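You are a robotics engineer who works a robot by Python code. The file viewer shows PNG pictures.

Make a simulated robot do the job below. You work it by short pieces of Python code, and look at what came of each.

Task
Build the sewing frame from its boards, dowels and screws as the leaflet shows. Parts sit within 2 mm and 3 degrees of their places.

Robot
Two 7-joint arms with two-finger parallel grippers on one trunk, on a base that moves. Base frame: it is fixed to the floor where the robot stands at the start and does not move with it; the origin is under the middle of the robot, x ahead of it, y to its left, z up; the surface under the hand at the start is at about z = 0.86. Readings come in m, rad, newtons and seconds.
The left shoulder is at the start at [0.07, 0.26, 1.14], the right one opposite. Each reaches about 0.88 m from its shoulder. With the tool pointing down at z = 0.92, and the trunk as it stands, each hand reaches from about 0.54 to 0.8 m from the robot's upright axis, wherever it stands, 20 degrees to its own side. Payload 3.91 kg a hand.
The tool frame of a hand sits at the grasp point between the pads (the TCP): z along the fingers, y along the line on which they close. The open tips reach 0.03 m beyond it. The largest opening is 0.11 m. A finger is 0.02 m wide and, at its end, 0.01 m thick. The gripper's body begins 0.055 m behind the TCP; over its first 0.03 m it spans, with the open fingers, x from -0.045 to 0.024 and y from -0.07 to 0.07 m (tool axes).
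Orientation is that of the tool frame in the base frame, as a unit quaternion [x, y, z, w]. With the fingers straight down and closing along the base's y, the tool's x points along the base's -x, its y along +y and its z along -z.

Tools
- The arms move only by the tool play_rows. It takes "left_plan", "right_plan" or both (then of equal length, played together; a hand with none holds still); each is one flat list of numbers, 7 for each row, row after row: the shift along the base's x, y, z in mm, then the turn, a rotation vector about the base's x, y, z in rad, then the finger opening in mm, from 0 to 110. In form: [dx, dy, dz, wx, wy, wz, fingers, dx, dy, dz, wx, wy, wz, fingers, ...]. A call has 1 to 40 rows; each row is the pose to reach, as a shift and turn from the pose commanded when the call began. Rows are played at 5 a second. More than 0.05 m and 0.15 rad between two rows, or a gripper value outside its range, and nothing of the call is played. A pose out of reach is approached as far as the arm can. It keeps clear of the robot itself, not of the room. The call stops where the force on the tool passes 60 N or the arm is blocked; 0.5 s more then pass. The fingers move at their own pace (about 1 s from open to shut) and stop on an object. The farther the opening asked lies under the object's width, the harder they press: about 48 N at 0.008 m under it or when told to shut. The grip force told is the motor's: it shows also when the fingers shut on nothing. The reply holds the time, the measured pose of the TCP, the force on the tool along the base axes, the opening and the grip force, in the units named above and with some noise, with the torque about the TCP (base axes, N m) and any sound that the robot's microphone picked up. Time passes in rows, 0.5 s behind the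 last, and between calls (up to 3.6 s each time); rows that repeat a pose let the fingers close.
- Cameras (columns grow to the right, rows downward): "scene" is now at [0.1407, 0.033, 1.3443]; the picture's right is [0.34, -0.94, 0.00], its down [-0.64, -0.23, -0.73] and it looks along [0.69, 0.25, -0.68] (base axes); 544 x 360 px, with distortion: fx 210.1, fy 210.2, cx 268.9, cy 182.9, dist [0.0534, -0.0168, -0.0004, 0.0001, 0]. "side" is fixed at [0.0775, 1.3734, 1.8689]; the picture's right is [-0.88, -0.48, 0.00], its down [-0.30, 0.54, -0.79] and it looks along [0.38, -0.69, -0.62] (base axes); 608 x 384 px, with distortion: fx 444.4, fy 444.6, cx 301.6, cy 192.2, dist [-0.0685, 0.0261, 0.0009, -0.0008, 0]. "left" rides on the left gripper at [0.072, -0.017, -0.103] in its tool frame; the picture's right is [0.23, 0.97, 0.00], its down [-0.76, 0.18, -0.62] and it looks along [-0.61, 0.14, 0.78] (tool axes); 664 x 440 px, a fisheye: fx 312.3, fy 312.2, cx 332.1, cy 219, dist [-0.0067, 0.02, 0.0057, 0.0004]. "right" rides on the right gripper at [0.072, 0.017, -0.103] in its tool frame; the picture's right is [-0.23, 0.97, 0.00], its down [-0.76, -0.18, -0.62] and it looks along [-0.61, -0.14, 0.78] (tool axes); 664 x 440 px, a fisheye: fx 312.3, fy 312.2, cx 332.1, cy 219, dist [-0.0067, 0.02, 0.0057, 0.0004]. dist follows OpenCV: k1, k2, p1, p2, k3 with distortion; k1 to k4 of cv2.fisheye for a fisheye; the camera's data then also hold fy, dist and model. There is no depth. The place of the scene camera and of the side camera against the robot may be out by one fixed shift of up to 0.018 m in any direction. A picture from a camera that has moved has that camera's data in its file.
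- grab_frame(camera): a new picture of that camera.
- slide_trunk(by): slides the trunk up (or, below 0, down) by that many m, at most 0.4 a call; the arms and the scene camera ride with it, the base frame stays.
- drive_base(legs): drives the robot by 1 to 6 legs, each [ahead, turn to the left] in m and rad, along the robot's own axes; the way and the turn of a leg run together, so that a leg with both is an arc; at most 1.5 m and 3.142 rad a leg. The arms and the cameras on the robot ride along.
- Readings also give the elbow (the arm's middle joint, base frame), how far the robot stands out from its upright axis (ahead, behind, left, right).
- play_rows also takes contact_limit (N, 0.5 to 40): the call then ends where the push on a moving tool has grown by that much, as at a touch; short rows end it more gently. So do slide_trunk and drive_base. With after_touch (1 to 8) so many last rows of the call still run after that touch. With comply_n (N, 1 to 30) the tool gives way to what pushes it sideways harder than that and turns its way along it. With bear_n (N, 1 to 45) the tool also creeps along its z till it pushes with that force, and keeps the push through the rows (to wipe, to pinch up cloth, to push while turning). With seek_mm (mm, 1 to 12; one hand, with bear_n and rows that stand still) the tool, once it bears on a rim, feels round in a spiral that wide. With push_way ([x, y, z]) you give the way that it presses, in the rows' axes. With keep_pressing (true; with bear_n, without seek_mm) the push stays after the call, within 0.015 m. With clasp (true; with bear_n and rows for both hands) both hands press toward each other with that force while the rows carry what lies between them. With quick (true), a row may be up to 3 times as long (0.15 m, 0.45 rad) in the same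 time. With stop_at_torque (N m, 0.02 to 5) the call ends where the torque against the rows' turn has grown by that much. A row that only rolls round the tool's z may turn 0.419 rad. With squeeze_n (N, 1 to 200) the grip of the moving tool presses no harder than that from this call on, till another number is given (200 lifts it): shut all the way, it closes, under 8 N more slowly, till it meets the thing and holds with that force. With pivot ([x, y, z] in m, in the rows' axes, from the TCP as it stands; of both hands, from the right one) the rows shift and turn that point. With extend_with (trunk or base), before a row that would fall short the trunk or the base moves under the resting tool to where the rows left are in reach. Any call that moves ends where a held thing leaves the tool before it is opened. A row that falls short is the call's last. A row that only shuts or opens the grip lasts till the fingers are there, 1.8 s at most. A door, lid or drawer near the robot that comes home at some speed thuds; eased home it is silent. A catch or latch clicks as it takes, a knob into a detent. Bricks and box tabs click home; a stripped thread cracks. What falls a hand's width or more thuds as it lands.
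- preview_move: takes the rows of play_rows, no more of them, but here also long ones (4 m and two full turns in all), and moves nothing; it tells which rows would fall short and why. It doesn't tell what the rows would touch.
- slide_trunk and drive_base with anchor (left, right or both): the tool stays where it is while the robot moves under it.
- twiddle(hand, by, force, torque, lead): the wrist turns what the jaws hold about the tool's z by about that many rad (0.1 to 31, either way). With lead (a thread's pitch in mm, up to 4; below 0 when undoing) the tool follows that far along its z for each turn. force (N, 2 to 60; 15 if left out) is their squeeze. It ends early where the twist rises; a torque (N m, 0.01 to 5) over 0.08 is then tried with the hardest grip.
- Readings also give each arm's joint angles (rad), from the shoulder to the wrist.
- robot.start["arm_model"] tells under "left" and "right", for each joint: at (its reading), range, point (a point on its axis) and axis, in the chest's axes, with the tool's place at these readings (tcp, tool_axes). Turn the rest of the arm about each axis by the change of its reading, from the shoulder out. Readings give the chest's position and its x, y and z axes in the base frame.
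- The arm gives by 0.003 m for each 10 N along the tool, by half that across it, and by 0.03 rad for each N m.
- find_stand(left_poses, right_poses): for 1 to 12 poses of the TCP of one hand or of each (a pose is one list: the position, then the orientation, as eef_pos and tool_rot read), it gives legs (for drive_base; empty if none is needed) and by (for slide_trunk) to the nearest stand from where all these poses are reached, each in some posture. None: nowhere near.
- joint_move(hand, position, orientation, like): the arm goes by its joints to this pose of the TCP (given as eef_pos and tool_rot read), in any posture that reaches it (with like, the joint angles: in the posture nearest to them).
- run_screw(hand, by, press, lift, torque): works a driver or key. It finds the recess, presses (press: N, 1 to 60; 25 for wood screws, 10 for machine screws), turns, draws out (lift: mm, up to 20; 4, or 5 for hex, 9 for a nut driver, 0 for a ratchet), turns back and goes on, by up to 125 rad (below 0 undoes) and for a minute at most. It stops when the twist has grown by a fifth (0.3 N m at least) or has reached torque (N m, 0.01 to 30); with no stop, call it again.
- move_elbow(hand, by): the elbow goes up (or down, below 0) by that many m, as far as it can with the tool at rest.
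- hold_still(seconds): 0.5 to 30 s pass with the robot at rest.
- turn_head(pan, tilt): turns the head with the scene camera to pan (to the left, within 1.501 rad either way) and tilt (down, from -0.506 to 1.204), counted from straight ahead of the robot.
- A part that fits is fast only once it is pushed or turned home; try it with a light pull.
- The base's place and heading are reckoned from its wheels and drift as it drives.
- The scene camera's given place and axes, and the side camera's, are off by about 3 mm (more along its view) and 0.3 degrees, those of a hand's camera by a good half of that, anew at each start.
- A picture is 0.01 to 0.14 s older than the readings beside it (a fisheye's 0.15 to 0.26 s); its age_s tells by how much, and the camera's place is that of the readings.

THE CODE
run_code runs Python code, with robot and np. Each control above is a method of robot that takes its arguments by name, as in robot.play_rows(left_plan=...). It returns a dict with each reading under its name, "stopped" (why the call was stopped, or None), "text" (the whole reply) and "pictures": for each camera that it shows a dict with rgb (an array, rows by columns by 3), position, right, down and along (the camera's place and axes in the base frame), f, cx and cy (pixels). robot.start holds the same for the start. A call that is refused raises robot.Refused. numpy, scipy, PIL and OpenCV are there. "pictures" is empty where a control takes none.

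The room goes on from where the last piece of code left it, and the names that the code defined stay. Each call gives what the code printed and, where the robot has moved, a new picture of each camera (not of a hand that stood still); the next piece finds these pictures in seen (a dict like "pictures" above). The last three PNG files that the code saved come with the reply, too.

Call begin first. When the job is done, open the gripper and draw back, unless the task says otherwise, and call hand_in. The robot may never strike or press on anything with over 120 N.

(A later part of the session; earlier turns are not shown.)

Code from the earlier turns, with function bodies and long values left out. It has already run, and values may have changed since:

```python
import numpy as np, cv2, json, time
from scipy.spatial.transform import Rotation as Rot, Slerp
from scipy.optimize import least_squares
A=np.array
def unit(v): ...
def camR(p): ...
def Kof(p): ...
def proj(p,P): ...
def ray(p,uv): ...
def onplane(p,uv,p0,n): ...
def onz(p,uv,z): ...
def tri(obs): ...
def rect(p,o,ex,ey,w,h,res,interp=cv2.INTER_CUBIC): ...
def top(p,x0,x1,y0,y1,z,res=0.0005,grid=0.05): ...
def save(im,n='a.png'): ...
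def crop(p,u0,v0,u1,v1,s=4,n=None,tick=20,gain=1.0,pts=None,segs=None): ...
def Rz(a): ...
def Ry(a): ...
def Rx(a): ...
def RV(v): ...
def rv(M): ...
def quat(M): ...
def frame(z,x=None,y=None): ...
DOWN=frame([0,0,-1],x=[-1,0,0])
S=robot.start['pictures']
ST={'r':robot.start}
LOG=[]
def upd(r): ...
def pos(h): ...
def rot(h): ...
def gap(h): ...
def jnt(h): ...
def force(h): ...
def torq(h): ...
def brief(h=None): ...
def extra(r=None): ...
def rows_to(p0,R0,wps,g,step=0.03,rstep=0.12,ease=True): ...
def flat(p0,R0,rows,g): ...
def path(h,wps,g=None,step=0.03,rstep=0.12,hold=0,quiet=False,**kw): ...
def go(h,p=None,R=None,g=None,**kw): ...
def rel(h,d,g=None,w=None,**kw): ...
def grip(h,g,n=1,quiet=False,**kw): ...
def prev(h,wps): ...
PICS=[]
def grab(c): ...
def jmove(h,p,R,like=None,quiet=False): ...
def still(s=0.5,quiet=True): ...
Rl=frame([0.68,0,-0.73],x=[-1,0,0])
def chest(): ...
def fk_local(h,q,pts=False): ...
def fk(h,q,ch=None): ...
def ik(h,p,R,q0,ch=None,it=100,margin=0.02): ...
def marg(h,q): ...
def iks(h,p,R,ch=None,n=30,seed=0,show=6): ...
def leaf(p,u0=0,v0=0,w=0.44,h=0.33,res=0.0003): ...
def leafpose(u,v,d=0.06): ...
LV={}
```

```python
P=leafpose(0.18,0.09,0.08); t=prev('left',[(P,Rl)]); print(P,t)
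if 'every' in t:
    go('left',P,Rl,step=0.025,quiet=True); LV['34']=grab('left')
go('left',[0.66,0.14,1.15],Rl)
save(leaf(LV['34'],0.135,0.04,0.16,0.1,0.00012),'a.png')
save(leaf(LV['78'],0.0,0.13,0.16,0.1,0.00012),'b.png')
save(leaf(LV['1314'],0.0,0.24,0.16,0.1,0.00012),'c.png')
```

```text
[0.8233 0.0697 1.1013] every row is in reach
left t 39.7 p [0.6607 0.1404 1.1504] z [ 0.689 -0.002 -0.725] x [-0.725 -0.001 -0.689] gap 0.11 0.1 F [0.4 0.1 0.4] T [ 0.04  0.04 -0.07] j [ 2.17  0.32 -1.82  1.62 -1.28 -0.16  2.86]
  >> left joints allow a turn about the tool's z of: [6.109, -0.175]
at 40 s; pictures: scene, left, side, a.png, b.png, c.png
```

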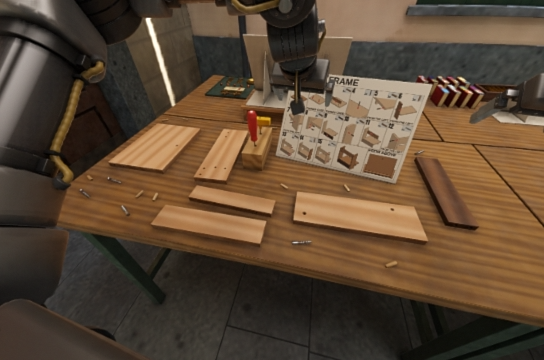

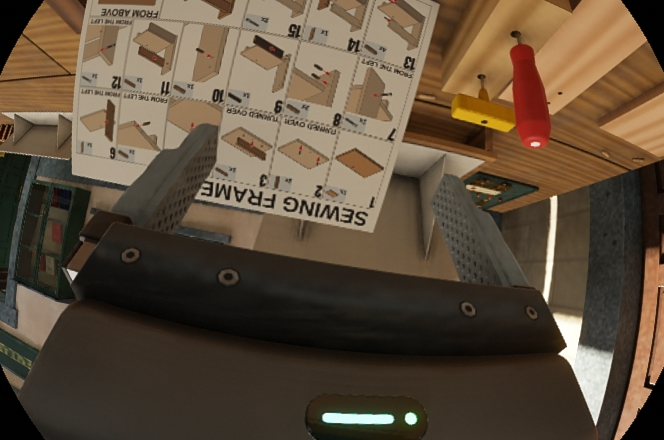

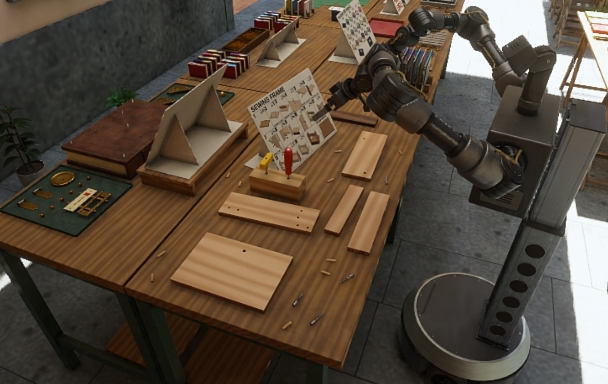

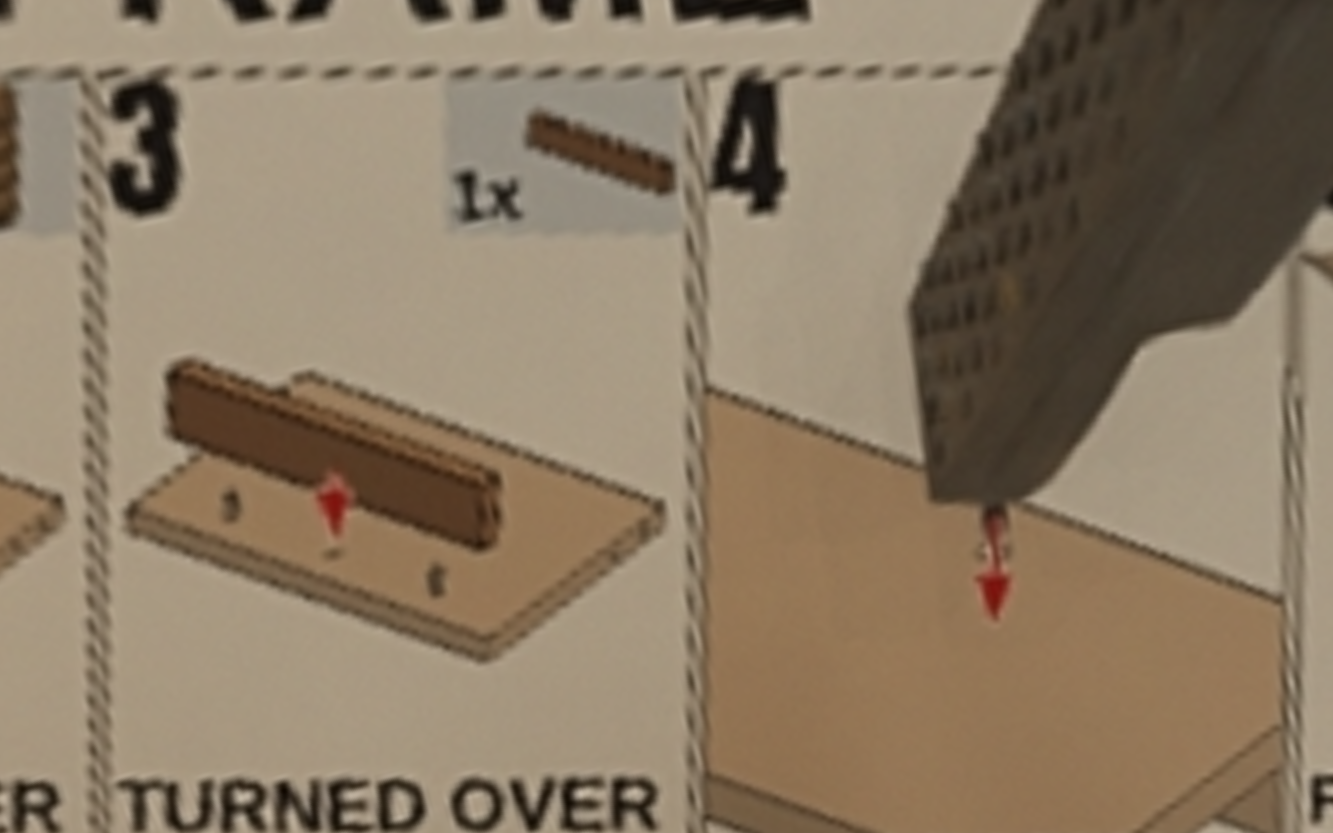

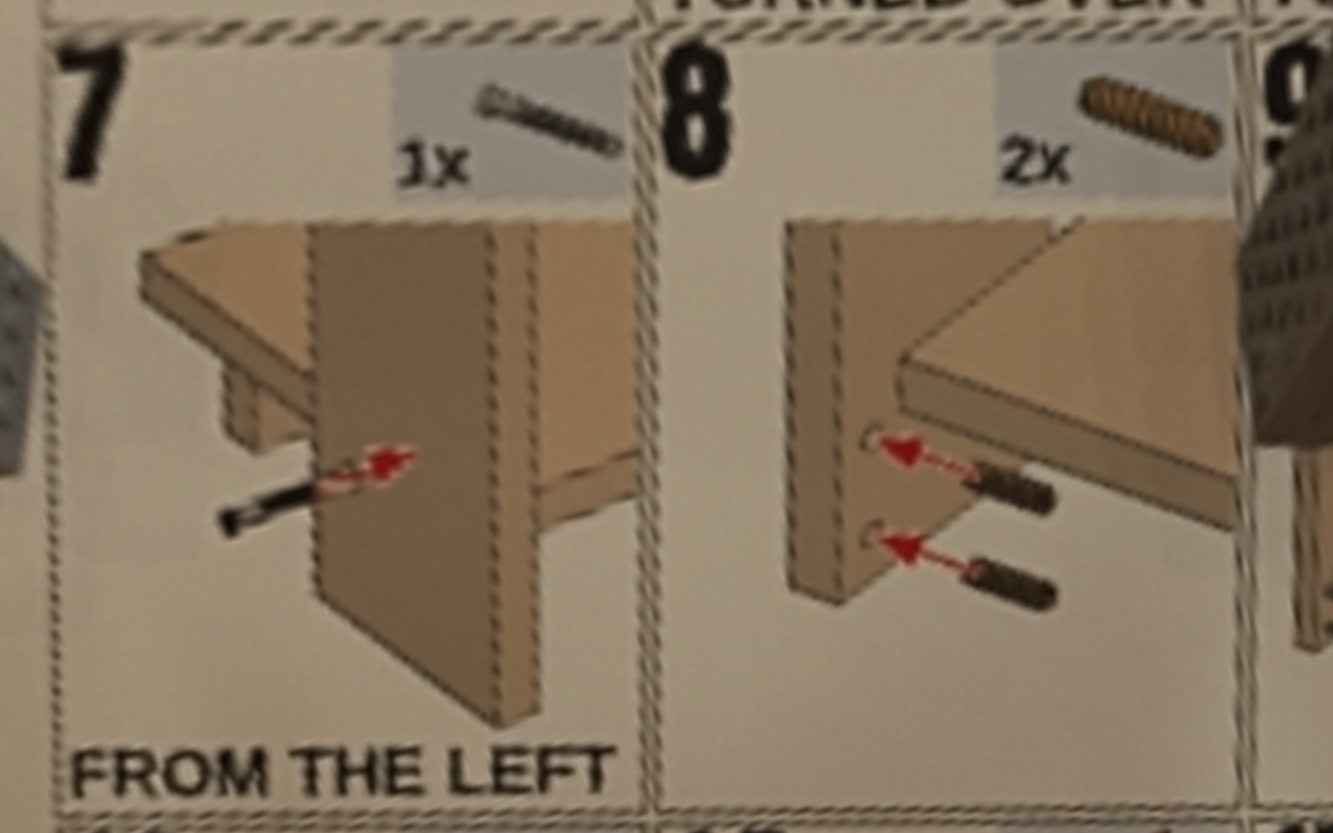

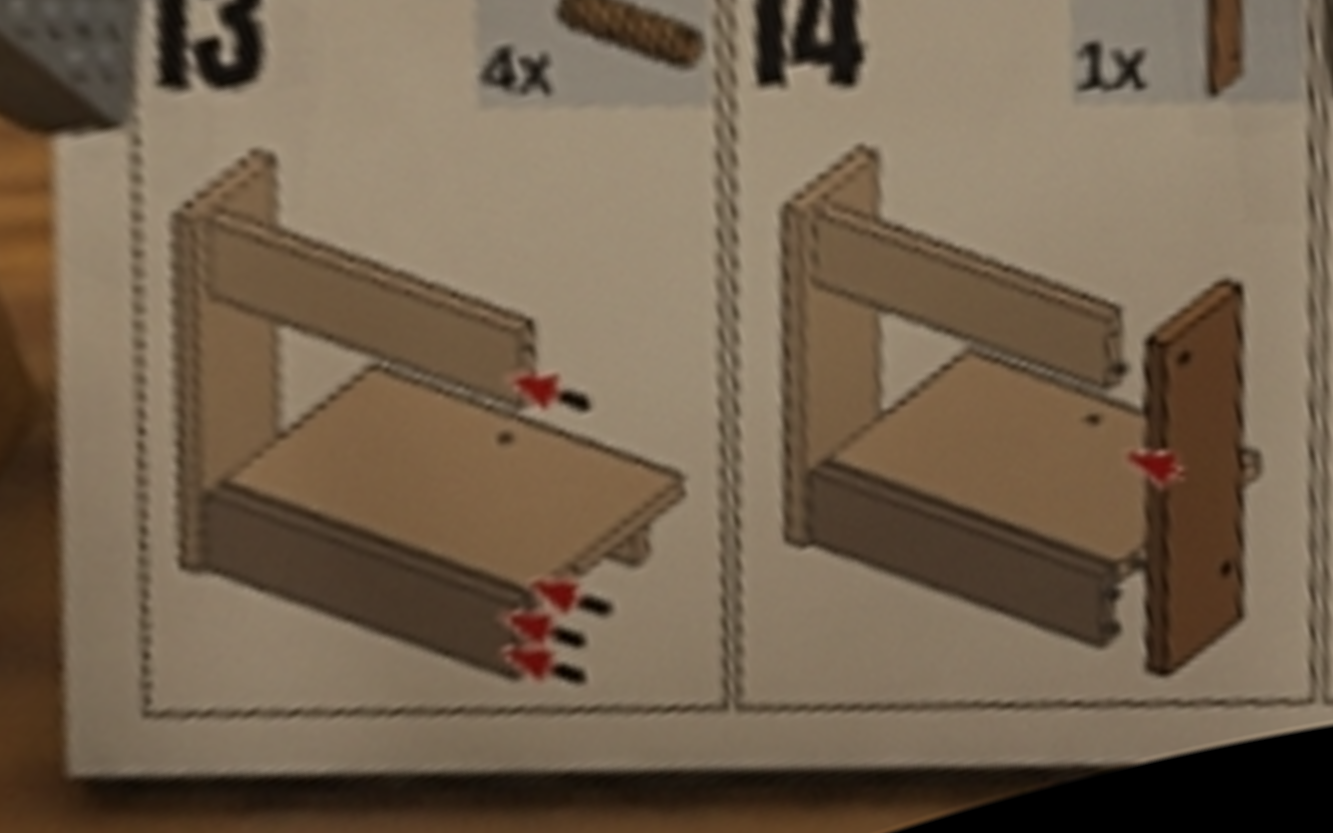

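```python
Ps=[];Rs=[];Cs=[];Js=[];Ch=[]
for i in range(8):
    still(0.5); Ps.append(pos('left')); Rs.append(rv(rot('left')@Rl.T)); p=grab('left'); Cs.append(np.r_[p['position'],p['along']]); Js.append(jnt('left')); Ch.append(chest()[0])
print(A(Ps)*1000,A(Rs),A(Cs),A(Js),A(Ch),sep='\n')
print(ST['r']['text'])
def reachmap(h,R,z,cz,q0,xs=np.arange(0.3,0.95,0.05),ys=np.arange(0.8,-0.25,-0.1)):
    ch=(A([0,0,cz]),np.eye(3))
    print('y:   ',' '.join('%4.1f'%y for y in ys))
    for x in xs[::-1]:
        s=''
        for y in ys:
            q,e=ik(h,[x,y,z],R,q0,ch,40,0.03)
            s+=' %4s'%('ok' if e==0 else '.')
        print('%.2f '%x,s)
q0=[1.9,0.5,-1.97,1.39,-1.0,0.36,2.3]
t0=time.time()
for cz in (1.14,1.28,1.42):
    print(cz); reachmap('left',DOWN,0.9,cz,q0,xs=np.arange(0.3,0.9,0.1))
print(time.time()-t0)
```

```text
[[ 661.   139.9 1149.3]
 [ 661.1  139.9 1149.1]
 [ 661.1  139.9 1149.1]
 [ 661.1  139.8 1149.1]
 [ 661.2  139.8 1149.1]
 [ 661.2  139.8 1149.1]
 [ 661.2  139.8 1149.1]
 [ 661.2  139.8 1149.1]]
[[-0.0019 -0.0081 -0.0007]
 [-0.0019 -0.0081 -0.0007]
 [-0.0019 -0.0081 -0.0007]
 [-0.0019 -0.0081 -0.0007]
 [-0.0019 -0.0081 -0.0007]
 [-0.0019 -0.0081 -0.0007]
 [-0.0019 -0.0081 -0.0007]
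 [-0.0019 -0.0081 -0.0007]]
[[ 0.5353  0.1233  1.1749  0.9787  0.1395 -0.1509]
 [ 0.5354  0.1233  1.1748  0.9786  0.1398 -0.1513]
 [ 0.5354  0.1232  1.1748  0.9786  0.1397 -0.1513]
 [ 0.5355  0.1232  1.1748  0.9786  0.1397 -0.1512]
 [ 0.5355  0.1232  1.1748  0.9786  0.1397 -0.1512]
 [ 0.5355  0.1232  1.1748  0.9786  0.1397 -0.1512]
 [ 0.5355  0.1232  1.1747  0.9786  0.1397 -0.1513]
 [ 0.5355  0.1232  1.1748  0.9786  0.1397 -0.1513]]
[[ 2.171  0.323 -1.817  1.616 -1.279 -0.161  2.857]
 [ 2.171  0.323 -1.817  1.614 -1.279 -0.161  2.857]
 [ 2.171  0.323 -1.817  1.614 -1.279 -0.161  2.857]
 [ 2.171  0.323 -1.817  1.614 -1.279 -0.161  2.857]
 [ 2.171  0.323 -1.817  1.614 -1.279 -0.161  2.857]
 [ 2.171  0.323 -1.817  1.614 -1.279 -0.161  2.857]
 [ 2.171  0.323 -1.817  1.614 -1.279 -0.161  2.857]
 [ 2.171  0.323 -1.817  1.614 -1.279 -0.161  2.857]]
[[0.0002 0.0003 1.1448]
 [0.0002 0.0003 1.1448]
 [0.0003 0.0002 1.1448]
 [0.0003 0.0002 1.1448]
 [0.0003 0.0002 1.1448]
 [0.0003 0.0002 1.1448]
 [0.0003 0.0002 1.1448]
 [0.0003 0.0002 1.1448]]
t: 43.8
left_eef_pos: [0.6612, 0.1398, 1.1491]
left_tool_rot: [0.0, 0.929, -0.001, 0.37]
left_force: [0.2, 1.0, 0.5]
left_mean force: [-0.4, -0.15, 0.49]
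left_wrist_torque: [0.0, 0.01, -0.01]
left_finger_gap: 0.11
left_grasp_force: 0.1
left_joint angles: [2.171, 0.323, -1.817, 1.614, -1.279, -0.161, 2.857]
left_elbow: [0.3807, 0.3528, 1.346]
right_eef_pos: [0.6613, -0.2801, 1.1487]
right_tool_rot: [-0.002, 0.931, 0.002, 0.366]
right_force: [0.0, 0.4, -0.2]
right_mean force: [-0.45, 0.21, 0.34]
right_wrist_torque: [0.0, -0.03, -0.04]
right_finger_gap: 0.11
right_grasp_force: 0.1
right_joint angles: [2.196, 0.644, -1.859, 1.684, -1.218, -0.138, 2.601]
right_elbow: [0.3352, -0.4637, 1.3266]
trunk travel left (down, up): [-0.655, 0.285]
robot x, y, heading: [-0.0003, 0.0027, 0.005]
stands out: [0.689, 0.284, 0.422, 0.541]
chest position: [0.0003, 0.0002, 1.1448]
chest axes: [[1.0, 0.0, -0.0002], [0.0, 1.0, 0.0001], [0.0002, -0.0001, 1.0]]
head pan, tilt: [0.346, 0.747]
1.14
y:     0.8  0.7  0.6  0.5  0.4  0.3  0.2  0.1  0.0 -0.1 -0.2
0.90      .    .    .    .    .    .    .    .    .    .    .
0.80      .    .    .    .    .    .    .    .    .    .    .
0.70      .    .    .    .    .   ok   ok    .    .    .    .
0.60      .    .   ok   ok   ok   ok   ok   ok   ok    .    .
0.50      .   ok   ok   ok   ok   ok   ok    .    .    .    .
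0.40      .   ok   ok   ok   ok    .    .    .    .    .    .
0.30      .   ok   ok    .    .    .    .    .    .    .    .
1.28
y:     0.8  0.7  0.6  0.5  0.4  0.3  0.2  0.1  0.0 -0.1 -0.2
0.90      .    .    .    .    .    .    .    .    .    .    .
0.80      .    .    .    .    .    .    .    .    .    .    .
0.70      .    .    .    .    .    .    .    .    .    .    .
0.60      .    .   ok   ok   ok   ok   ok   ok   ok    .    .
0.50      .   ok   ok   ok   ok   ok   ok   ok   ok   ok    .
0.40     ok   ok   ok   ok   ok   ok    .    .    .    .    .
0.30     ok   ok   ok   ok   ok    .    .    .    .    .    .
1.42
y:     0.8  0.7  0.6  0.5  0.4  0.3  0.2  0.1  0.0 -0.1 -0.2
0.90      .    .    .    .    .    .    .    .    .    .    .
0.80      .    .    .    .    .    .    .    .    .    .    .
0.70      .    .    .    .    .    .    .    .    .    .    .
0.60      .    .    .   ok   ok   ok   ok   ok    .    .    .
0.50      .    .   ok   ok   ok   ok   ok   ok   ok   ok    .
0.40      .   ok   ok   ok   ok   ok   ok   ok   ok   ok    .
0.30     ok   ok   ok   ok   ok   ok    .    .    .    .    .
2.3453853130340576
at 44 s; pictures: scene, side
```

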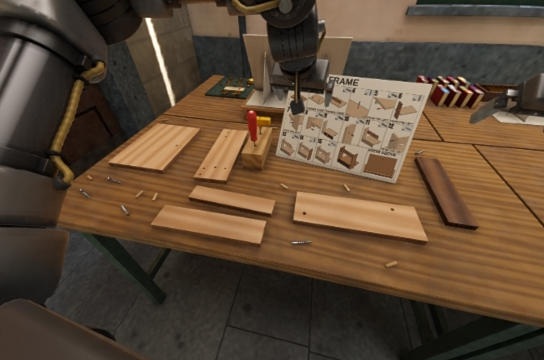

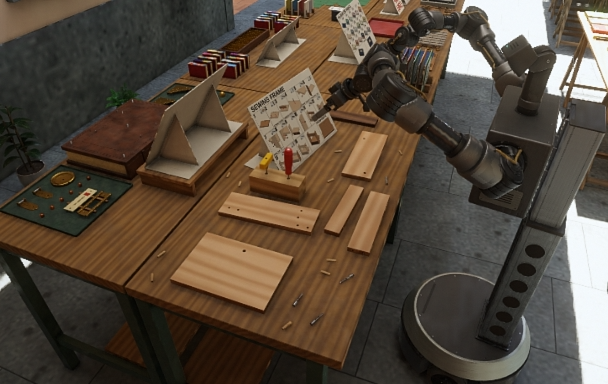

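```python
upd(robot.slide_trunk(by=0.1)); brief()
def look(h,p,R,wait=0.5,**kw):
    t=prev(h,[(p,R)])
    if 'every' not in t: print('SKIP',p,t); return None
    go(h,p,R,quiet=True,**kw)
    if ST['r']['stopped']: brief(h); raise Exception('stopped')
    if wait: still(wait)
    return grab(h)
SV=[]
go('left',[0.58,0.3,1.15],Rz(0.3)@DOWN)
for p,a in [([0.58,0.42,1.03],0.1),([0.52,0.62,1.05],0.3),([0.40,0.68,1.02],0.3),([0.42,0.45,1.02],0.3)]:
    q=look('left',p,Rz(a)@DOWN)
    if q: SV.append(q); print(q['id'],jnt('left'))
save(np.vstack([np.hstack([SV[0]['rgb'],SV[1]['rgb']]),np.hstack([SV[2]['rgb'],SV[-1]['rgb']])]),'a.png')
```

```text
left t 45.6 p [0.6613 0.1385 1.2475] z [ 0.684  0.    -0.729] x [-0.729  0.    -0.684] gap 0.11 0.0 F [ 0.1 -0.5 -0.1] T [-0.02  0.    0.01] j [ 2.17  0.32 -1.82  1.62 -1.28 -0.16  2.86]
right t 45.6 p [ 0.6623 -0.2812  1.25  ] z [ 0.678  0.003 -0.735] x [-0.735 -0.001 -0.678] gap 0.11 0.1 F [ 0.  -0.7  0.5] T [-0.01  0.    0.  ] j [ 2.19  0.64 -1.86  1.68 -1.22 -0.14  2.6 ]
left t 47.4 p [0.5801 0.3017 1.1518] z [-0.001 -0.004 -1.   ] x [-0.955 -0.297  0.003] gap 0.11 0.0 F [-0.2  0.  -1.5] T [-0.01  0.    0.01] j [ 2.2   0.49 -2.2   1.48 -1.33  0.58  2.76]
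  >> left joints allow a turn about the tool's z of: [5.934, -0.175]
20 [ 2.037  0.689 -2.328  1.438 -1.169  0.407  2.365]
21 [ 2.091  0.951 -2.407  1.114 -1.335  0.435  1.962]
22 [ 2.346  1.302 -2.501  1.356 -1.447  0.218  1.845]
23 [ 2.225  1.098 -2.327  2.061 -1.304  0.176  2.747]
at 57 s; pictures: scene, right, left, side, a.png
```

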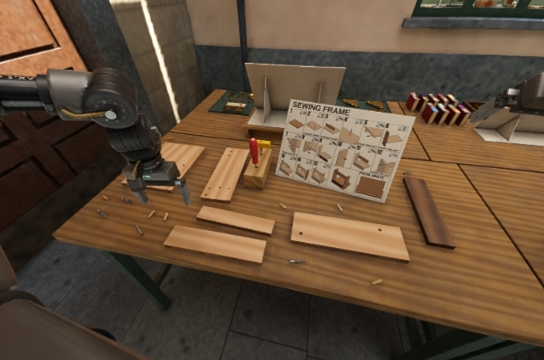

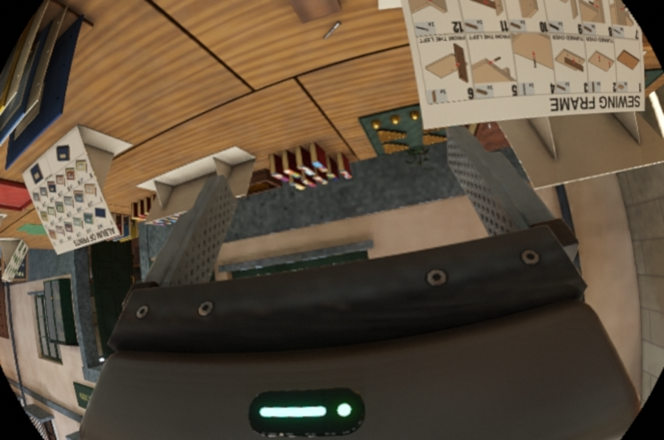

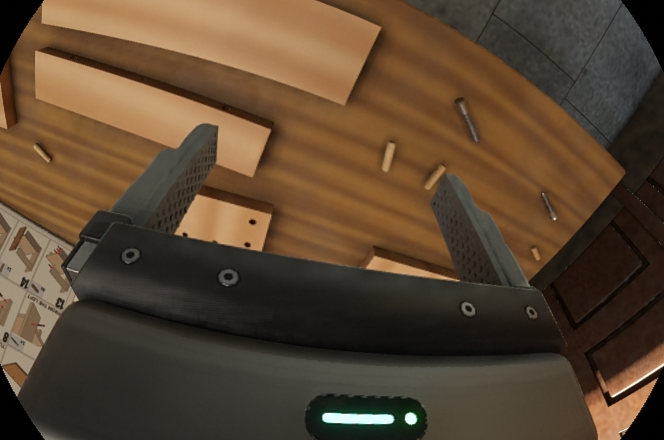

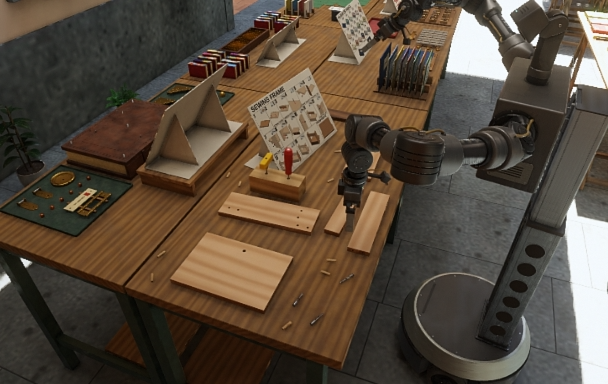

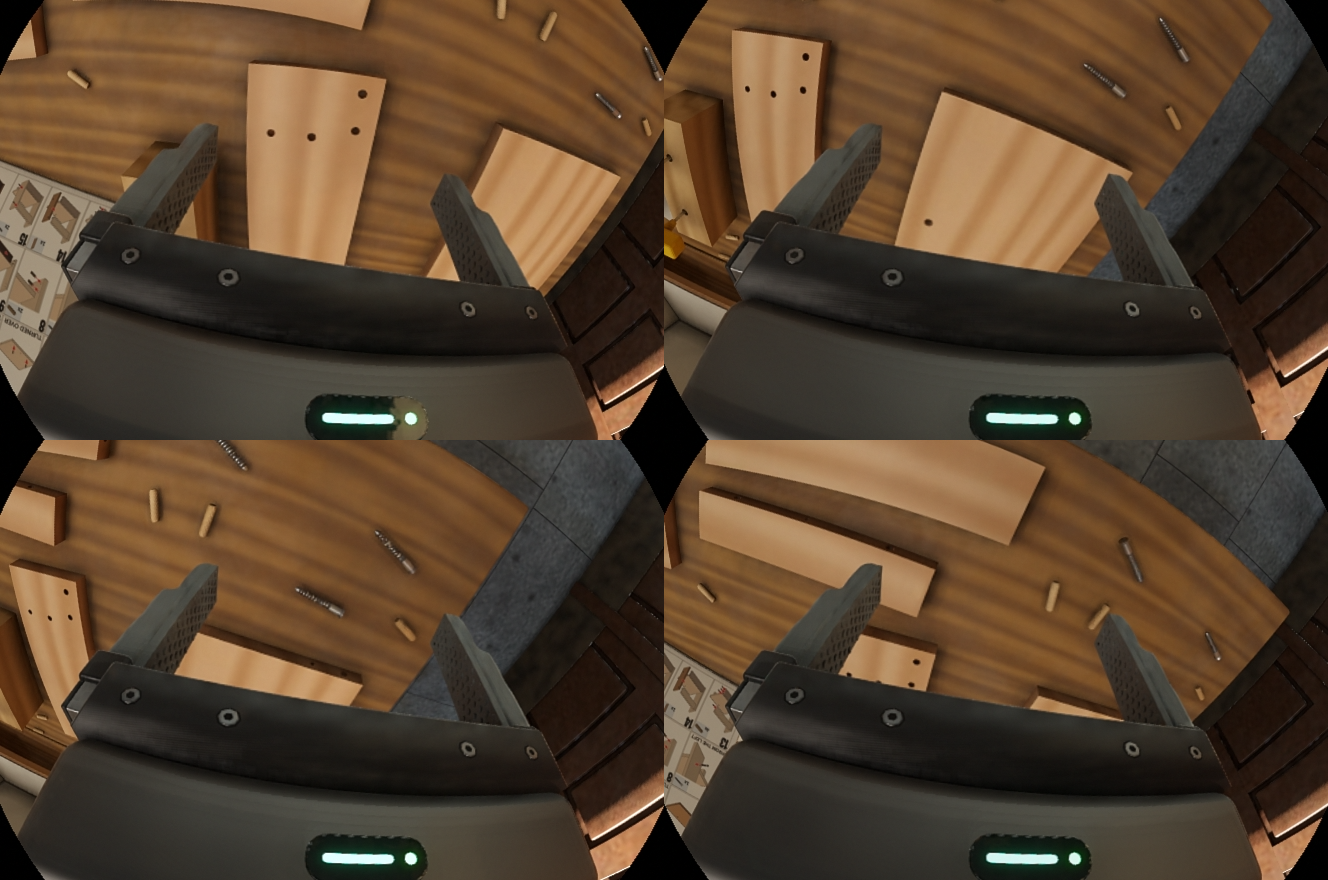

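```python
H0=onz(SV[0],[(362,94),(355,131),(311.5,137),(271,133)],0.878); print(H0)
hc=H0.mean(0)
def viewpose(T,R,d):
    """TCP pose so that T lies d beyond the TCP, on a ray a bit above the TCP in the picture"""
    v=unit(A([-0.04,0,0.103+d])*A([1,1,1])); 
    return T-R@A([-0.01-0.3*d,0,d])
CAL={'left':[SV[0],SV[1]],'right':[]}
poses=[(0.3,0,0,0.10),(0.9,0,0,0.10),(1.5,0,0,0.10),(2.1,0,0,0.11),(1.5,0.4,0,0.11),(0.9,0,0.45,0.11),(0.3,0,0.5,0.11),(0.0,-0.4,0.2,0.10),(0.3,0,0,0.06)]
for a,rx,ry,d in poses:
    R=Rx(rx)@Ry(-ry)@Rz(a)@DOWN
    P=viewpose(hc,R,d); print(np.round(P,3),prev('left',[(P,R)])[:110])
```

```text
[[0.5669 0.4425 0.878 ]
 [0.6007 0.449  0.878 ]
 [0.6185 0.4147 0.878 ]
 [0.6255 0.3792 0.878 ]]
[0.565 0.41  0.978] every row is in reach
[0.578 0.39  0.978] left hand would fall short: row 1 (row 1: joint 5, 7 at its end (1 is at the shoulder); short by 0.058 m and 0
[0.6   0.381 0.978] left hand would fall short: row 1 (row 1: joint 7 at its end (1 is at the shoulder); short by 0.15 m and 0.908
[0.625 0.384 0.988] left hand would fall short: row 1 (row 1: joint 5, 7 at its end (1 is at the shoulder); short by 0.181 m and 1
[0.6   0.339 0.963] left hand would fall short: row 1 (row 1: joint 7 at its end (1 is at the shoulder); short by 0.184 m and 1.04
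[0.531 0.388 0.965] left hand would fall short: row 1 (row 1: joint 5, 7 at its end (1 is at the shoulder); short by 0.075 m and 0
[0.514 0.409 0.955] every row is in reach
[0.544 0.456 0.961] every row is in reach
[0.576 0.413 0.938] every row is in reach
at 57 s; pictures: scene, side
```

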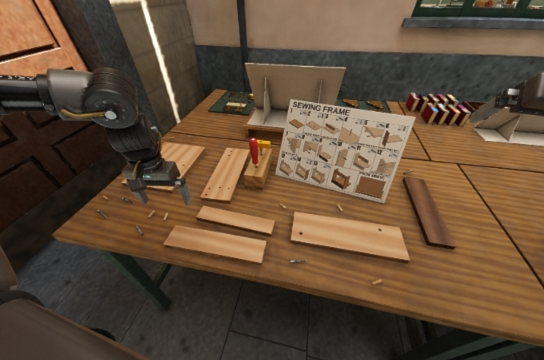

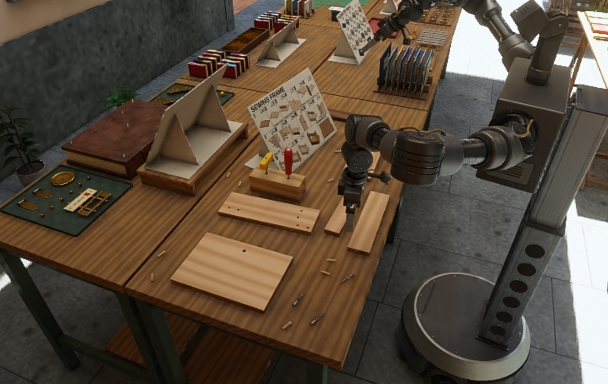

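```python
poses=[(0.3,0,0,0.10),(0.2,0,0,0.065),(0.2,0,0.5,0.11),(0.0,-0.4,0.2,0.10),(-0.6,0,0,0.10),(-0.6,0.35,0.1,0.11),(-1.4,0,0,0.09),(-1.4,-0.4,0.0,0.12),(-1.4,0,0.5,0.11),(-2.2,0,0.1,0.1),(-2.9,0,0.1,0.1),(-2.9,0,0.5,0.11)]
for a,rx,ry,d in poses:
    R=Rx(rx)@Ry(-ry)@Rz(a)@DOWN
    P=viewpose(hc,R,d); q=look('left',P,R)
    if q: CAL['left'].append(q)
print(len(CAL['left']),jnt('left'))
tiles=[]
for q in CAL['left']:
    tiles.append(top(q,0.54,0.66,0.35,0.48,0.878,0.0004,grid=0))
while len(tiles)%4: tiles.append(tiles[0]*0)
save(np.vstack([np.hstack(tiles[i:i+4]) for i in range(0,len(tiles),4)]),'a.png')
```

```text
14 [ 1.902  1.033 -2.096  1.813 -0.929 -0.236 -0.602]
at 82 s; pictures: scene, left, side, a.png
```

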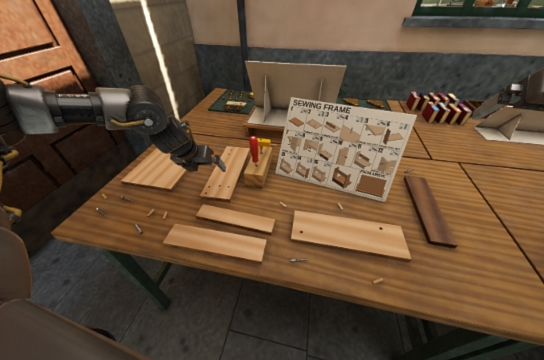

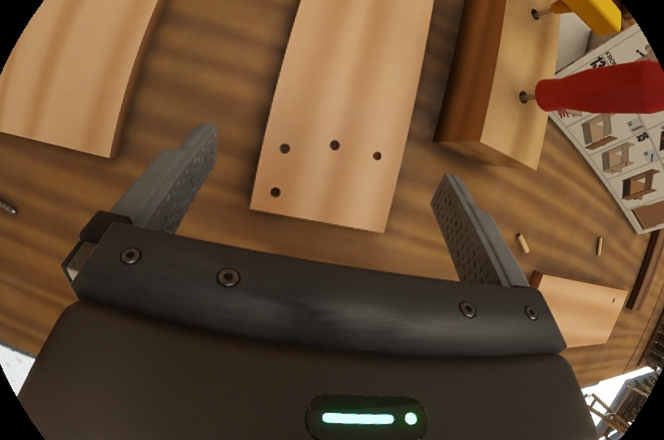

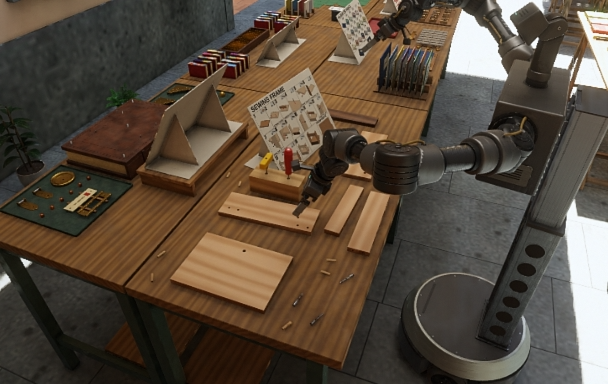

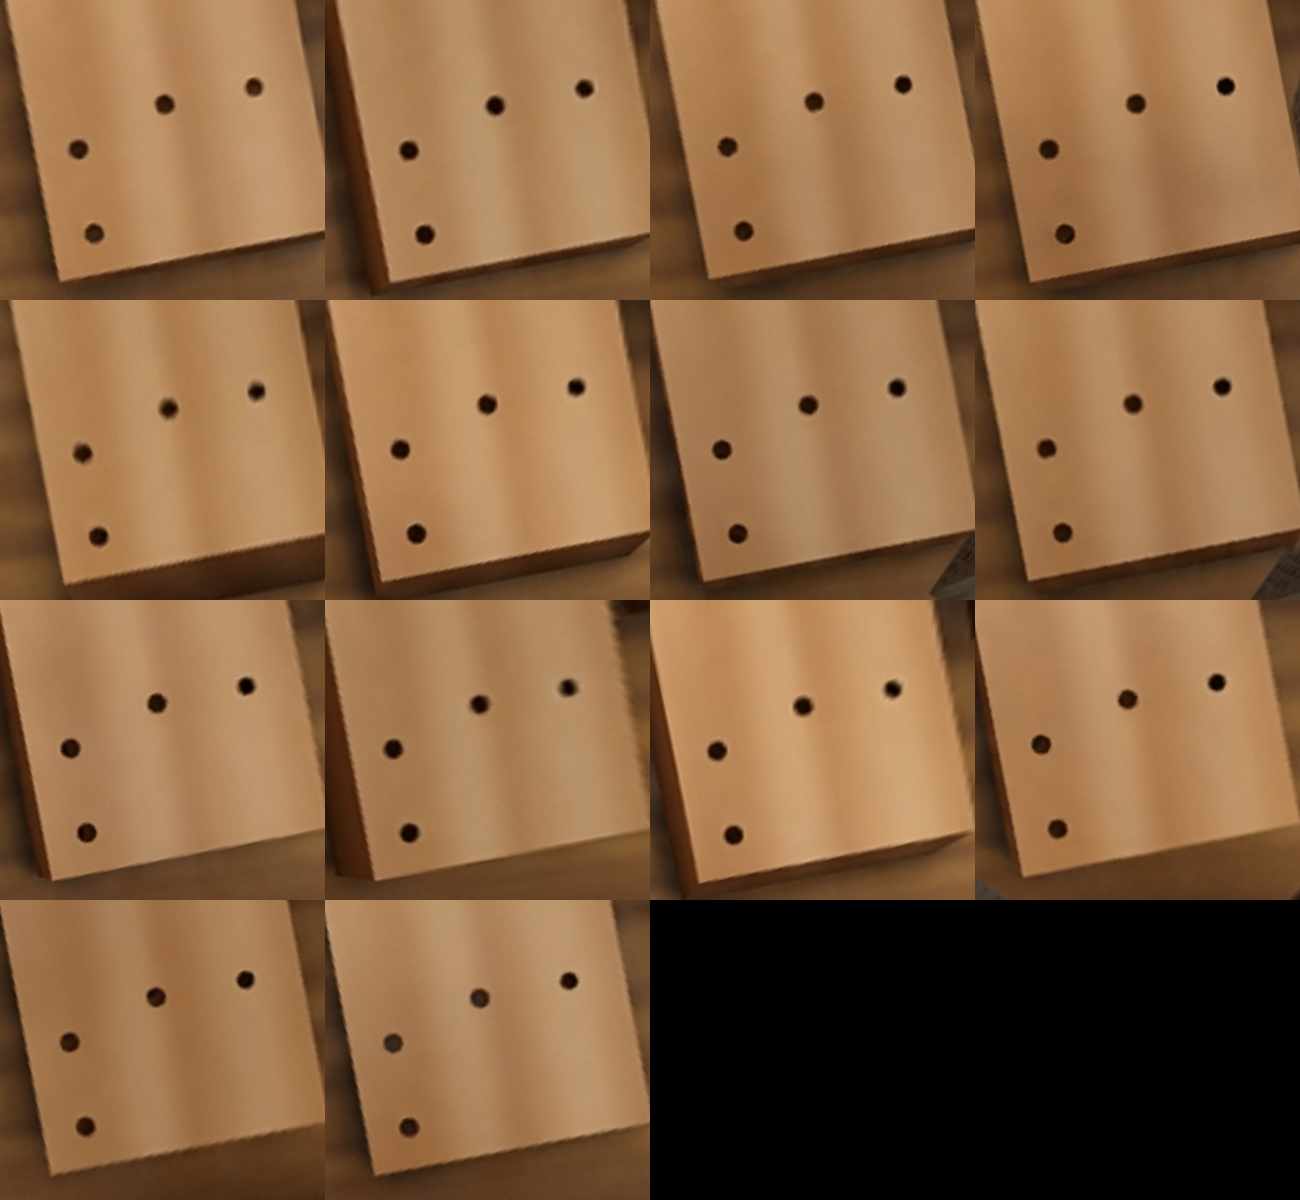

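```python
lib4=r'''
def basis(n):
    n=unit(n); a=A([1.,0,0]) if abs(n[0])<0.9 else A([0,1.,0])
    e1=unit(a-n*(a@n)); return e1,np.cross(n,e1)
def hole(p,X,n=(0,0,1),search=0.006,rad=0.004,res=0.0002,ret=False):
    """dark round spot near X on the plane through X; gives pixel, point, diameter"""
    e1,e2=basis(n); hw=search+rad+0.003; X=A(X,float)
    im=rect(p,X-hw*e1-hw*e2,e1,e2,2*hw,2*hw,res)[...,0].astype(np.float32)
    N=im.shape[0]; yy,xx=np.mgrid[:N,:N]; c=hw/res
    k=int(rad/res*1.5); ky,kx=np.mgrid[-k:k+1,-k:k+1]; kr=np.hypot(kx,ky)*res
    inn=(kr<rad*0.8).astype(np.float32); out=((kr>rad*1.15)&(kr<rad*1.5)).astype(np.float32)
    sc=cv2.filter2D(im,-1,out/out.sum()-inn/inn.sum()); sc[np.hypot(xx-c,yy-c)*res>search]=-1e9
    y0,x0=np.unravel_index(sc.argmax(),sc.shape)
    for it in range(3):
        rr=np.hypot(xx-x0,yy-y0)*res
        lo=np.percentile(im[rr<rad*0.7],70); hi=np.percentile(im[(rr>rad*1.25)&(rr<rad*1.6)],40)
        w=np.clip(((hi+lo)/2-im)/(0.4*(hi-lo)+1e-6)+0.5,0,1)*(rr<rad*1.45)
        x0=(w*xx).sum()/w.sum(); y0=(w*yy).sum()/w.sum()
    P=X-hw*e1-hw*e2+x0*res*e1+y0*res*e2; dia=2*np.sqrt(w.sum()/np.pi)*res
    return proj(p,P),P,dia,hi-lo
'''
open('lib4.py','w').write(lib4); exec(lib4)
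def mount_of(ps):
    ts=[p['tR'].T@(p['position']-p['tp']) for p in ps]; Rs=Rot.from_matrix([p['tR'].T@camR(p) for p in ps])
    print('mount',np.mean(ts,0),np.std(ts,0),np.std((Rs*Rs.mean().inv()).as_rotvec(),0))
    return np.mean(ts,0),Rs.mean().as_matrix()
MN={}
MN['left']=mount_of([p for p in PICS if p['name']=='left'])
MN['right']=mount_of([p for p in PICS if p['name']=='right'])
obs=[]
for i,q in enumerate(CAL['left']):
    for j in range(4):
        uv,P,d,con=hole(q,H0[j]+A([0,0.002,0])); obs.append((i,j,uv,d))
print([np.mean([o[3] for o in obs if o[1]==j]) for j in range(4)])
def adj(p,d):
    q=dict(p); R=camR(p); q['position']=p['position']+R@d[:3]; R2=R@RV(d[3:6])
    q['right'],q['down'],q['along']=R2[:,0],R2[:,1],R2[:,2]; return q
def res(x):
    qs=[adj(p,x[:6]) for p in CAL['left']]; X=x[6:].reshape(-1,3)
    return np.concatenate([proj(qs[i],X[j])-uv for i,j,uv,d in obs])
s=least_squares(res,np.r_[np.zeros(6),H0.ravel()],x_scale=0.001)
print(s.x[:6],s.x[6:].reshape(-1,3),'rms',np.sqrt(np.mean(s.fun**2)))
print(np.round(s.fun.reshape(-1,8),2))
print(np.sqrt(np.diag(np.linalg.inv(s.jac.T@s.jac)))*np.sqrt(np.mean(s.fun**2))*1000)
```

```text
mount [ 0.073  -0.0169 -0.104 ] [0.0009 0.0007 0.0009] [0.0014 0.0011 0.0015]
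mount [ 0.072   0.0169 -0.1036] [0.0008 0.0007 0.0006] [0.0019 0.0025 0.001 ]
[np.float32(0.0075869896), np.float32(0.007545833), np.float32(0.0074601397), np.float32(0.006897885)]
[-0.0029  0.0001  0.001  -0.0054  0.0165 -0.0017] [[0.5683 0.4442 0.8775]
 [0.602  0.451  0.8777]
 [0.6203 0.4165 0.8776]
 [0.6274 0.3808 0.8776]] rms 0.6042099664128426
[[ 0.22  0.18  0.33  0.21  0.17  0.21  0.13  0.21]
 [ 0.38 -0.35  0.25  0.09 -0.37  0.15 -0.88  0.13]
 [ 0.6  -0.52  0.56 -0.49  0.48 -0.31  0.27 -0.31]
 [-1.21  0.18 -1.04 -0.13 -0.62 -0.06 -0.43  0.12]
 [ 1.99  1.43  1.53  1.34  1.52  1.21  1.24  1.04]
 [ 0.06  0.09 -0.12  0.13 -0.25  0.16 -0.57  0.12]
 [-0.64  0.02 -0.48 -0.01 -0.6   0.09 -0.84  0.24]
 [-1.31 -0.43 -1.2  -0.63 -1.22 -0.38 -1.19 -0.22]
 [ 0.6  -0.58  0.63 -0.55  0.32 -0.62  0.13 -0.74]
 [ 0.12 -0.39  0.13 -0.28 -0.07 -0.42 -0.15 -0.33]
 [ 0.54  0.67  0.18  0.61 -0.19  0.26 -0.26 -0.28]
 [ 0.22  0.65  0.29  0.86  0.12  0.59 -0.02  0.24]
 [-0.15 -0.37 -0.31 -0.34 -0.14 -0.45 -0.35 -0.56]
 [ 0.69  0.    0.4  -0.23  0.4  -0.54  0.17 -0.59]]
[0.6928 0.8012 1.0616 3.7885 3.0101 1.4103 0.21   0.1502 0.3381 0.1625 0.1755 0.3455 0.1911 0.1521 0.3627 0.2411 0.2377 0.3847]
at 82 s; pictures: none, as the robot has not moved
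```

```python
for p in PICS:
    if p['name']=='left':
        print(p['id'],np.round(p['tR'].T@(p['position']-p['tp'])*1000,2),np.round(rv((p['tR'].T@camR(p))@MN['left'][1].T)*1000,1), np.round(p['tp'],3))
print(LOG[-2]); print(LOG[-1])
```

```text
6 [  73.2   -18.63 -103.84] [-1.5 -1.3 -3.8] [0.846 0.17  1.097]
7 [  74.14  -16.39 -105.31] [-0.5 -1.6 -3.2] [0.79  0.035 1.02 ]
8 [  71.1   -16.85 -102.89] [1.5 0.6 0.3] [0.796 0.167 1.024]
9 [  71.53  -16.9  -102.5 ] [ 1.1  1.2 -0.2] [0.764 0.158 0.964]
10 [  73.76  -16.83 -103.06] [-1.3 -0.7 -1.1] [0.758 0.065 0.965]
11 [  74.11  -15.94 -102.8 ] [-1.5 -0.1 -0.8] [0.822 0.07  1.102]
12 [  73.69  -16.74 -104.98] [ 0.5 -0.2  1.3] [0.661 0.14  1.149]
13 [  73.62  -16.74 -105.05] [0.4 0.1 0.9] [0.661 0.14  1.149]
14 [  73.62  -16.84 -105.05] [0.5 0.1 1. ] [0.661 0.14  1.149]
15 [  73.55  -16.74 -104.98] [0.4 0.1 1.1] [0.661 0.14  1.149]
16 [  73.62  -16.74 -105.05] [0.4 0.1 1.1] [0.661 0.14  1.149]
17 [  73.62  -16.74 -105.05] [0.4 0.1 1. ] [0.661 0.14  1.149]
18 [  73.69  -16.74 -104.98] [0.4 0.2 1. ] [0.661 0.14  1.149]
19 [  73.62  -16.74 -105.05] [0.5 0.1 1.1] [0.661 0.14  1.149]
20 [  72.93  -16.7  -102.7 ] [-0.2 -0.2  1.2] [0.579 0.42  1.03 ]
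21 [  73.1   -17.76 -103.18] [ 0.8  1.6 -0.4] [0.52  0.621 1.048]
22 [  73.63  -17.05 -103.62] [-1.5 -0.6 -2.1] [0.4   0.679 1.02 ]
23 [  72.78  -16.69 -102.42] [ 0.  -0.2 -2.1] [0.42  0.45  1.023]
24 [  72.46  -16.77 -104.03] [0.2 0.7 1.3] [0.565 0.409 0.975]
25 [  73.4   -15.84 -104.61] [-2.  -1.8 -0.9] [0.574 0.414 0.943]
26 [  73.33  -17.87 -103.49] [ 1.8  0.2 -2.5] [0.512 0.414 0.956]
27 [  73.14  -16.01 -103.82] [-3.8 -2.5 -0.3] [0.544 0.456 0.961]
28 [  72.46  -15.54 -103.21] [ 1.7 -0.3  0.8] [0.57  0.444 0.978]
29 [  72.07  -16.51 -103.13] [0.1 0.7 2.1] [0.557 0.409 0.987]
30 [  71.18  -18.12 -103.24] [-0.9  1.   1.6] [0.596 0.458 0.969]
31 [  71.97  -16.92 -104.36] [ 0.6  2.1 -0.1] [0.595 0.509 0.969]
32 [  73.09  -17.18 -104.4 ] [-0.2  1.4  1.3] [0.543 0.464 0.972]
33 [  73.58  -17.51 -104.01] [ 3.4 -1.3  1. ] [0.616 0.452 0.979]
34 [  70.82  -18.01 -104.68] [ 0.6  2.1 -1.6] [0.632 0.431 0.981]
35 [  73.48  -18.04 -103.99] [-2.  -1.7  1.1] [0.585 0.432 0.994]
t: 81.2
left_eef_pos: [0.5855, 0.4317, 0.9942]
left_tool_rot: [0.961, 0.117, 0.248, 0.031]
left_force: [0.2, -0.2, -0.3]
left_wrist_torque: [-0.02, -0.02, 0.02]
left_finger_gap: 0.11
left_grasp_force: 0.1
left_joint angles: [1.904, 1.033, -2.096, 1.815, -0.929, -0.237, -0.602]
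left_elbow: [0.2799, 0.5685, 1.2904]
right_eef_pos: [0.6612, -0.28, 1.2495]
right_tool_rot: [0.0, 0.931, 0.001, 0.366]
right_force: [0.5, 0.0, 0.6]
right_wrist_torque: [-0.03, 0.01, -0.02]
right_finger_gap: 0.11
right_grasp_force: 0.0
right_joint angles: [2.206, 0.639, -1.852, 1.669, -1.23, -0.122, 2.592]
right_elbow: [0.3337, -0.4605, 1.4199]
left joints allow a turn about the tool's z of: [2.443, -3.665]
trunk travel left (down, up): [-0.746, 0.194]
robot x, y, heading: [-0.0003, 0.0027, 0.005]
stands out: [0.69, 0.284, 0.651, 0.539]
chest position: [0.001, 0.0009, 1.2351]
chest axes: [[1.0, 0.0, -0.0005], [0.0, 1.0, 0.0001], [0.0005, -0.0001, 1.0]]
head pan, tilt: [0.346, 0.747]
t: 81.7
left_eef_pos: [0.5852, 0.4322, 0.9941]
left_tool_rot: [0.961, 0.118, 0.247, 0.03]
left_force: [-0.5, 0.3, -0.3]
left_mean force: [-0.2, 0.05, -0.23]
left_wrist_torque: [0.01, -0.01, 0.02]
left_finger_gap: 0.11
left_grasp_force: 0.1
left_joint angles: [1.902, 1.033, -2.096, 1.813, -0.929, -0.236, -0.602]
left_elbow: [0.2824, 0.5713, 1.2926]
right_eef_pos: [0.6608, -0.2795, 1.2498]
right_tool_rot: [-0.001, 0.931, 0.001, 0.366]
right_force: [-0.5, -0.5, -0.1]
right_mean force: [0.24, -0.05, 0.14]
right_wrist_torque: [0.0, -0.04, 0.01]
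right_finger_gap: 0.11
right_grasp_force: 0.1
right_joint angles: [2.206, 0.639, -1.852, 1.669, -1.23, -0.122, 2.592]
right_elbow: [0.3337, -0.4605, 1.4199]
trunk travel left (down, up): [-0.746, 0.194]
robot x, y, heading: [-0.0003, 0.0027, 0.005]
stands out: [0.689, 0.284, 0.651, 0.539]
chest position: [0.0005, 0.0012, 1.2351]
chest axes: [[1.0, 0.0001, -0.0001], [-0.0001, 1.0, -0.0002], [0.0001, 0.0002, 1.0]]
head pan, tilt: [0.346, 0.747]
at 82 s; pictures: none, as the robot has not moved
```

```python
def viaT(p,w,h='left'):
    t,Rm=MN[h]; q=dict(p); R=p['tR']@Rm; c=p['tp']+p['tR']@t
    R0=camR(p); R=RV(w*rv(R@R0.T))@R0; q['position']=p['position']*(1-w)+c*w
    q['right'],q['down'],q['along']=R[:,0],R[:,1],R[:,2]; return q
for w in (-0.5,0,0.25,0.5,0.75,1,1.5):
    base=[viaT(p,w) for p in CAL['left']]
    def res(x):
        qs=[adj(p,x[:6]) for p in base]; X=x[6:].reshape(-1,3)
        return np.concatenate([proj(qs[i],X[j])-uv for i,j,uv,d in obs])
    s=least_squares(res,np.r_[np.zeros(6),H0.ravel()],x_scale=0.001)
    print(w,s.x[:6],'rms',np.sqrt(np.mean(s.fun**2)))
```

```text
-0.5 [-0.0039 -0.0017 -0.0002 -0.0126  0.0213 -0.002 ] rms 0.9528223749704426
0 [-0.0029  0.0001  0.001  -0.0054  0.0165 -0.0017] rms 0.6042099664128264
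0.25 [-0.0025  0.0009  0.0015 -0.0024  0.0143 -0.0015] rms 0.48268817941455083
0.5 [-0.0021  0.0017  0.0018  0.0003  0.0124 -0.0013] rms 0.441227410910196
0.75 [-0.0018  0.0024  0.002   0.0027  0.0106 -0.001 ] rms 0.5004744917012316
1 [-0.0015  0.003   0.002   0.0047  0.009  -0.0007] rms 0.6327661397584635
1.5 [-0.0011  0.0041  0.0017  0.0076  0.0065  0.0001] rms 0.9905387459138303
at 82 s; pictures: none, as the robot has not moved
```

```python
poses=[(-2.9,0,0.1,0.05),(-2.3,0,0,0.045),(-1.7,0,0,0.045),(-1.1,0,0,0.045),(-0.5,0,0,0.045),(0.1,0,0,0.045),(0.1,0,0.3,0.055),(0.1,0,0.1,0.2)]
for a,rx,ry,d in poses:
    R=Rx(rx)@Ry(-ry)@Rz(a)@DOWN
    P=viewpose(hc,R,d); q=look('left',P,R)
    if q: CAL['left'].append(q)
print(len(CAL['left']))
go('left',[0.5,0.45,1.1],Rz(0.1)@DOWN)
HR=onz(S['right'],[(390,101),(255.5,190)],0.878); print(HR)
go('right',[0.6,-0.2,1.15],Rz(-0.2)@DOWN)
for a,rx,ry,d in [(0,0,0,0.12),(0.6,0,0,0.12),(1.5,0,0,0.1),(2.5,0,0,0.1),(-0.6,0,0,0.1)]:
    R=Rx(rx)@Ry(-ry)@Rz(a)@DOWN
    for k in (0,1):
        P=viewpose(HR[k],R,d); print(a,k,np.round(P,3),prev('right',[(P,R)])[:110])
```

```text
22
left t 98.3 p [0.4998 0.4532 1.1018] z [ 0.001 -0.012 -1.   ] x [-0.995 -0.1    0.001] gap 0.11 0.1 F [-0.1  0.4  0.8] T [-0.02 -0.02  0.06] j [ 2.28  0.9  -2.28  1.71 -1.39  0.4   2.36]
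  >> left joints allow a turn about the tool's z of: [5.411, -0.524]
[[ 0.5228  0.0757  0.878 ]
 [ 0.6189 -0.1534  0.878 ]]
right t 100.4 p [ 0.6016 -0.2007  1.1505] z [ 0.     0.004 -1.   ] x [-0.98   0.199  0.   ] gap 0.11 0.1 F [ 1.2 -0.1  0. ] T [ 0.02 -0.02  0.02] j [ 2.16  0.26 -2.15  1.34 -1.31  0.65  2.77]
  >> right joints allow a turn about the tool's z of: [0.175, -5.934]
0 0 [0.477 0.076 0.998] right hand would fall short: row 1 (row 1: joint 5, 7 at its end (1 is at the shoulder); short by 0.187 m and 
0 1 [ 0.573 -0.153  0.998] every row is in reach
0.6 0 [0.485 0.05  0.998] every row is in reach
0.6 1 [ 0.581 -0.179  0.998] every row is in reach
1.5 0 [0.52  0.036 0.978] every row is in reach
1.5 1 [ 0.616 -0.193  0.978] every row is in reach
2.5 0 [0.555 0.052 0.978] every row is in reach
2.5 1 [ 0.651 -0.177  0.978] every row is in reach
-0.6 0 [0.49  0.098 0.978] right hand would fall short: row 1 (row 1: joint 5, 7 at its end (1 is at the shoulder); short by 0.28 m and 0
-0.6 1 [ 0.586 -0.131  0.978] right hand would fall short: row 1 (row 1: joint 5, 7 at its end (1 is at the shoulder); short by 0.1 m and 0.
at 100 s; pictures: scene, right, left, side
```

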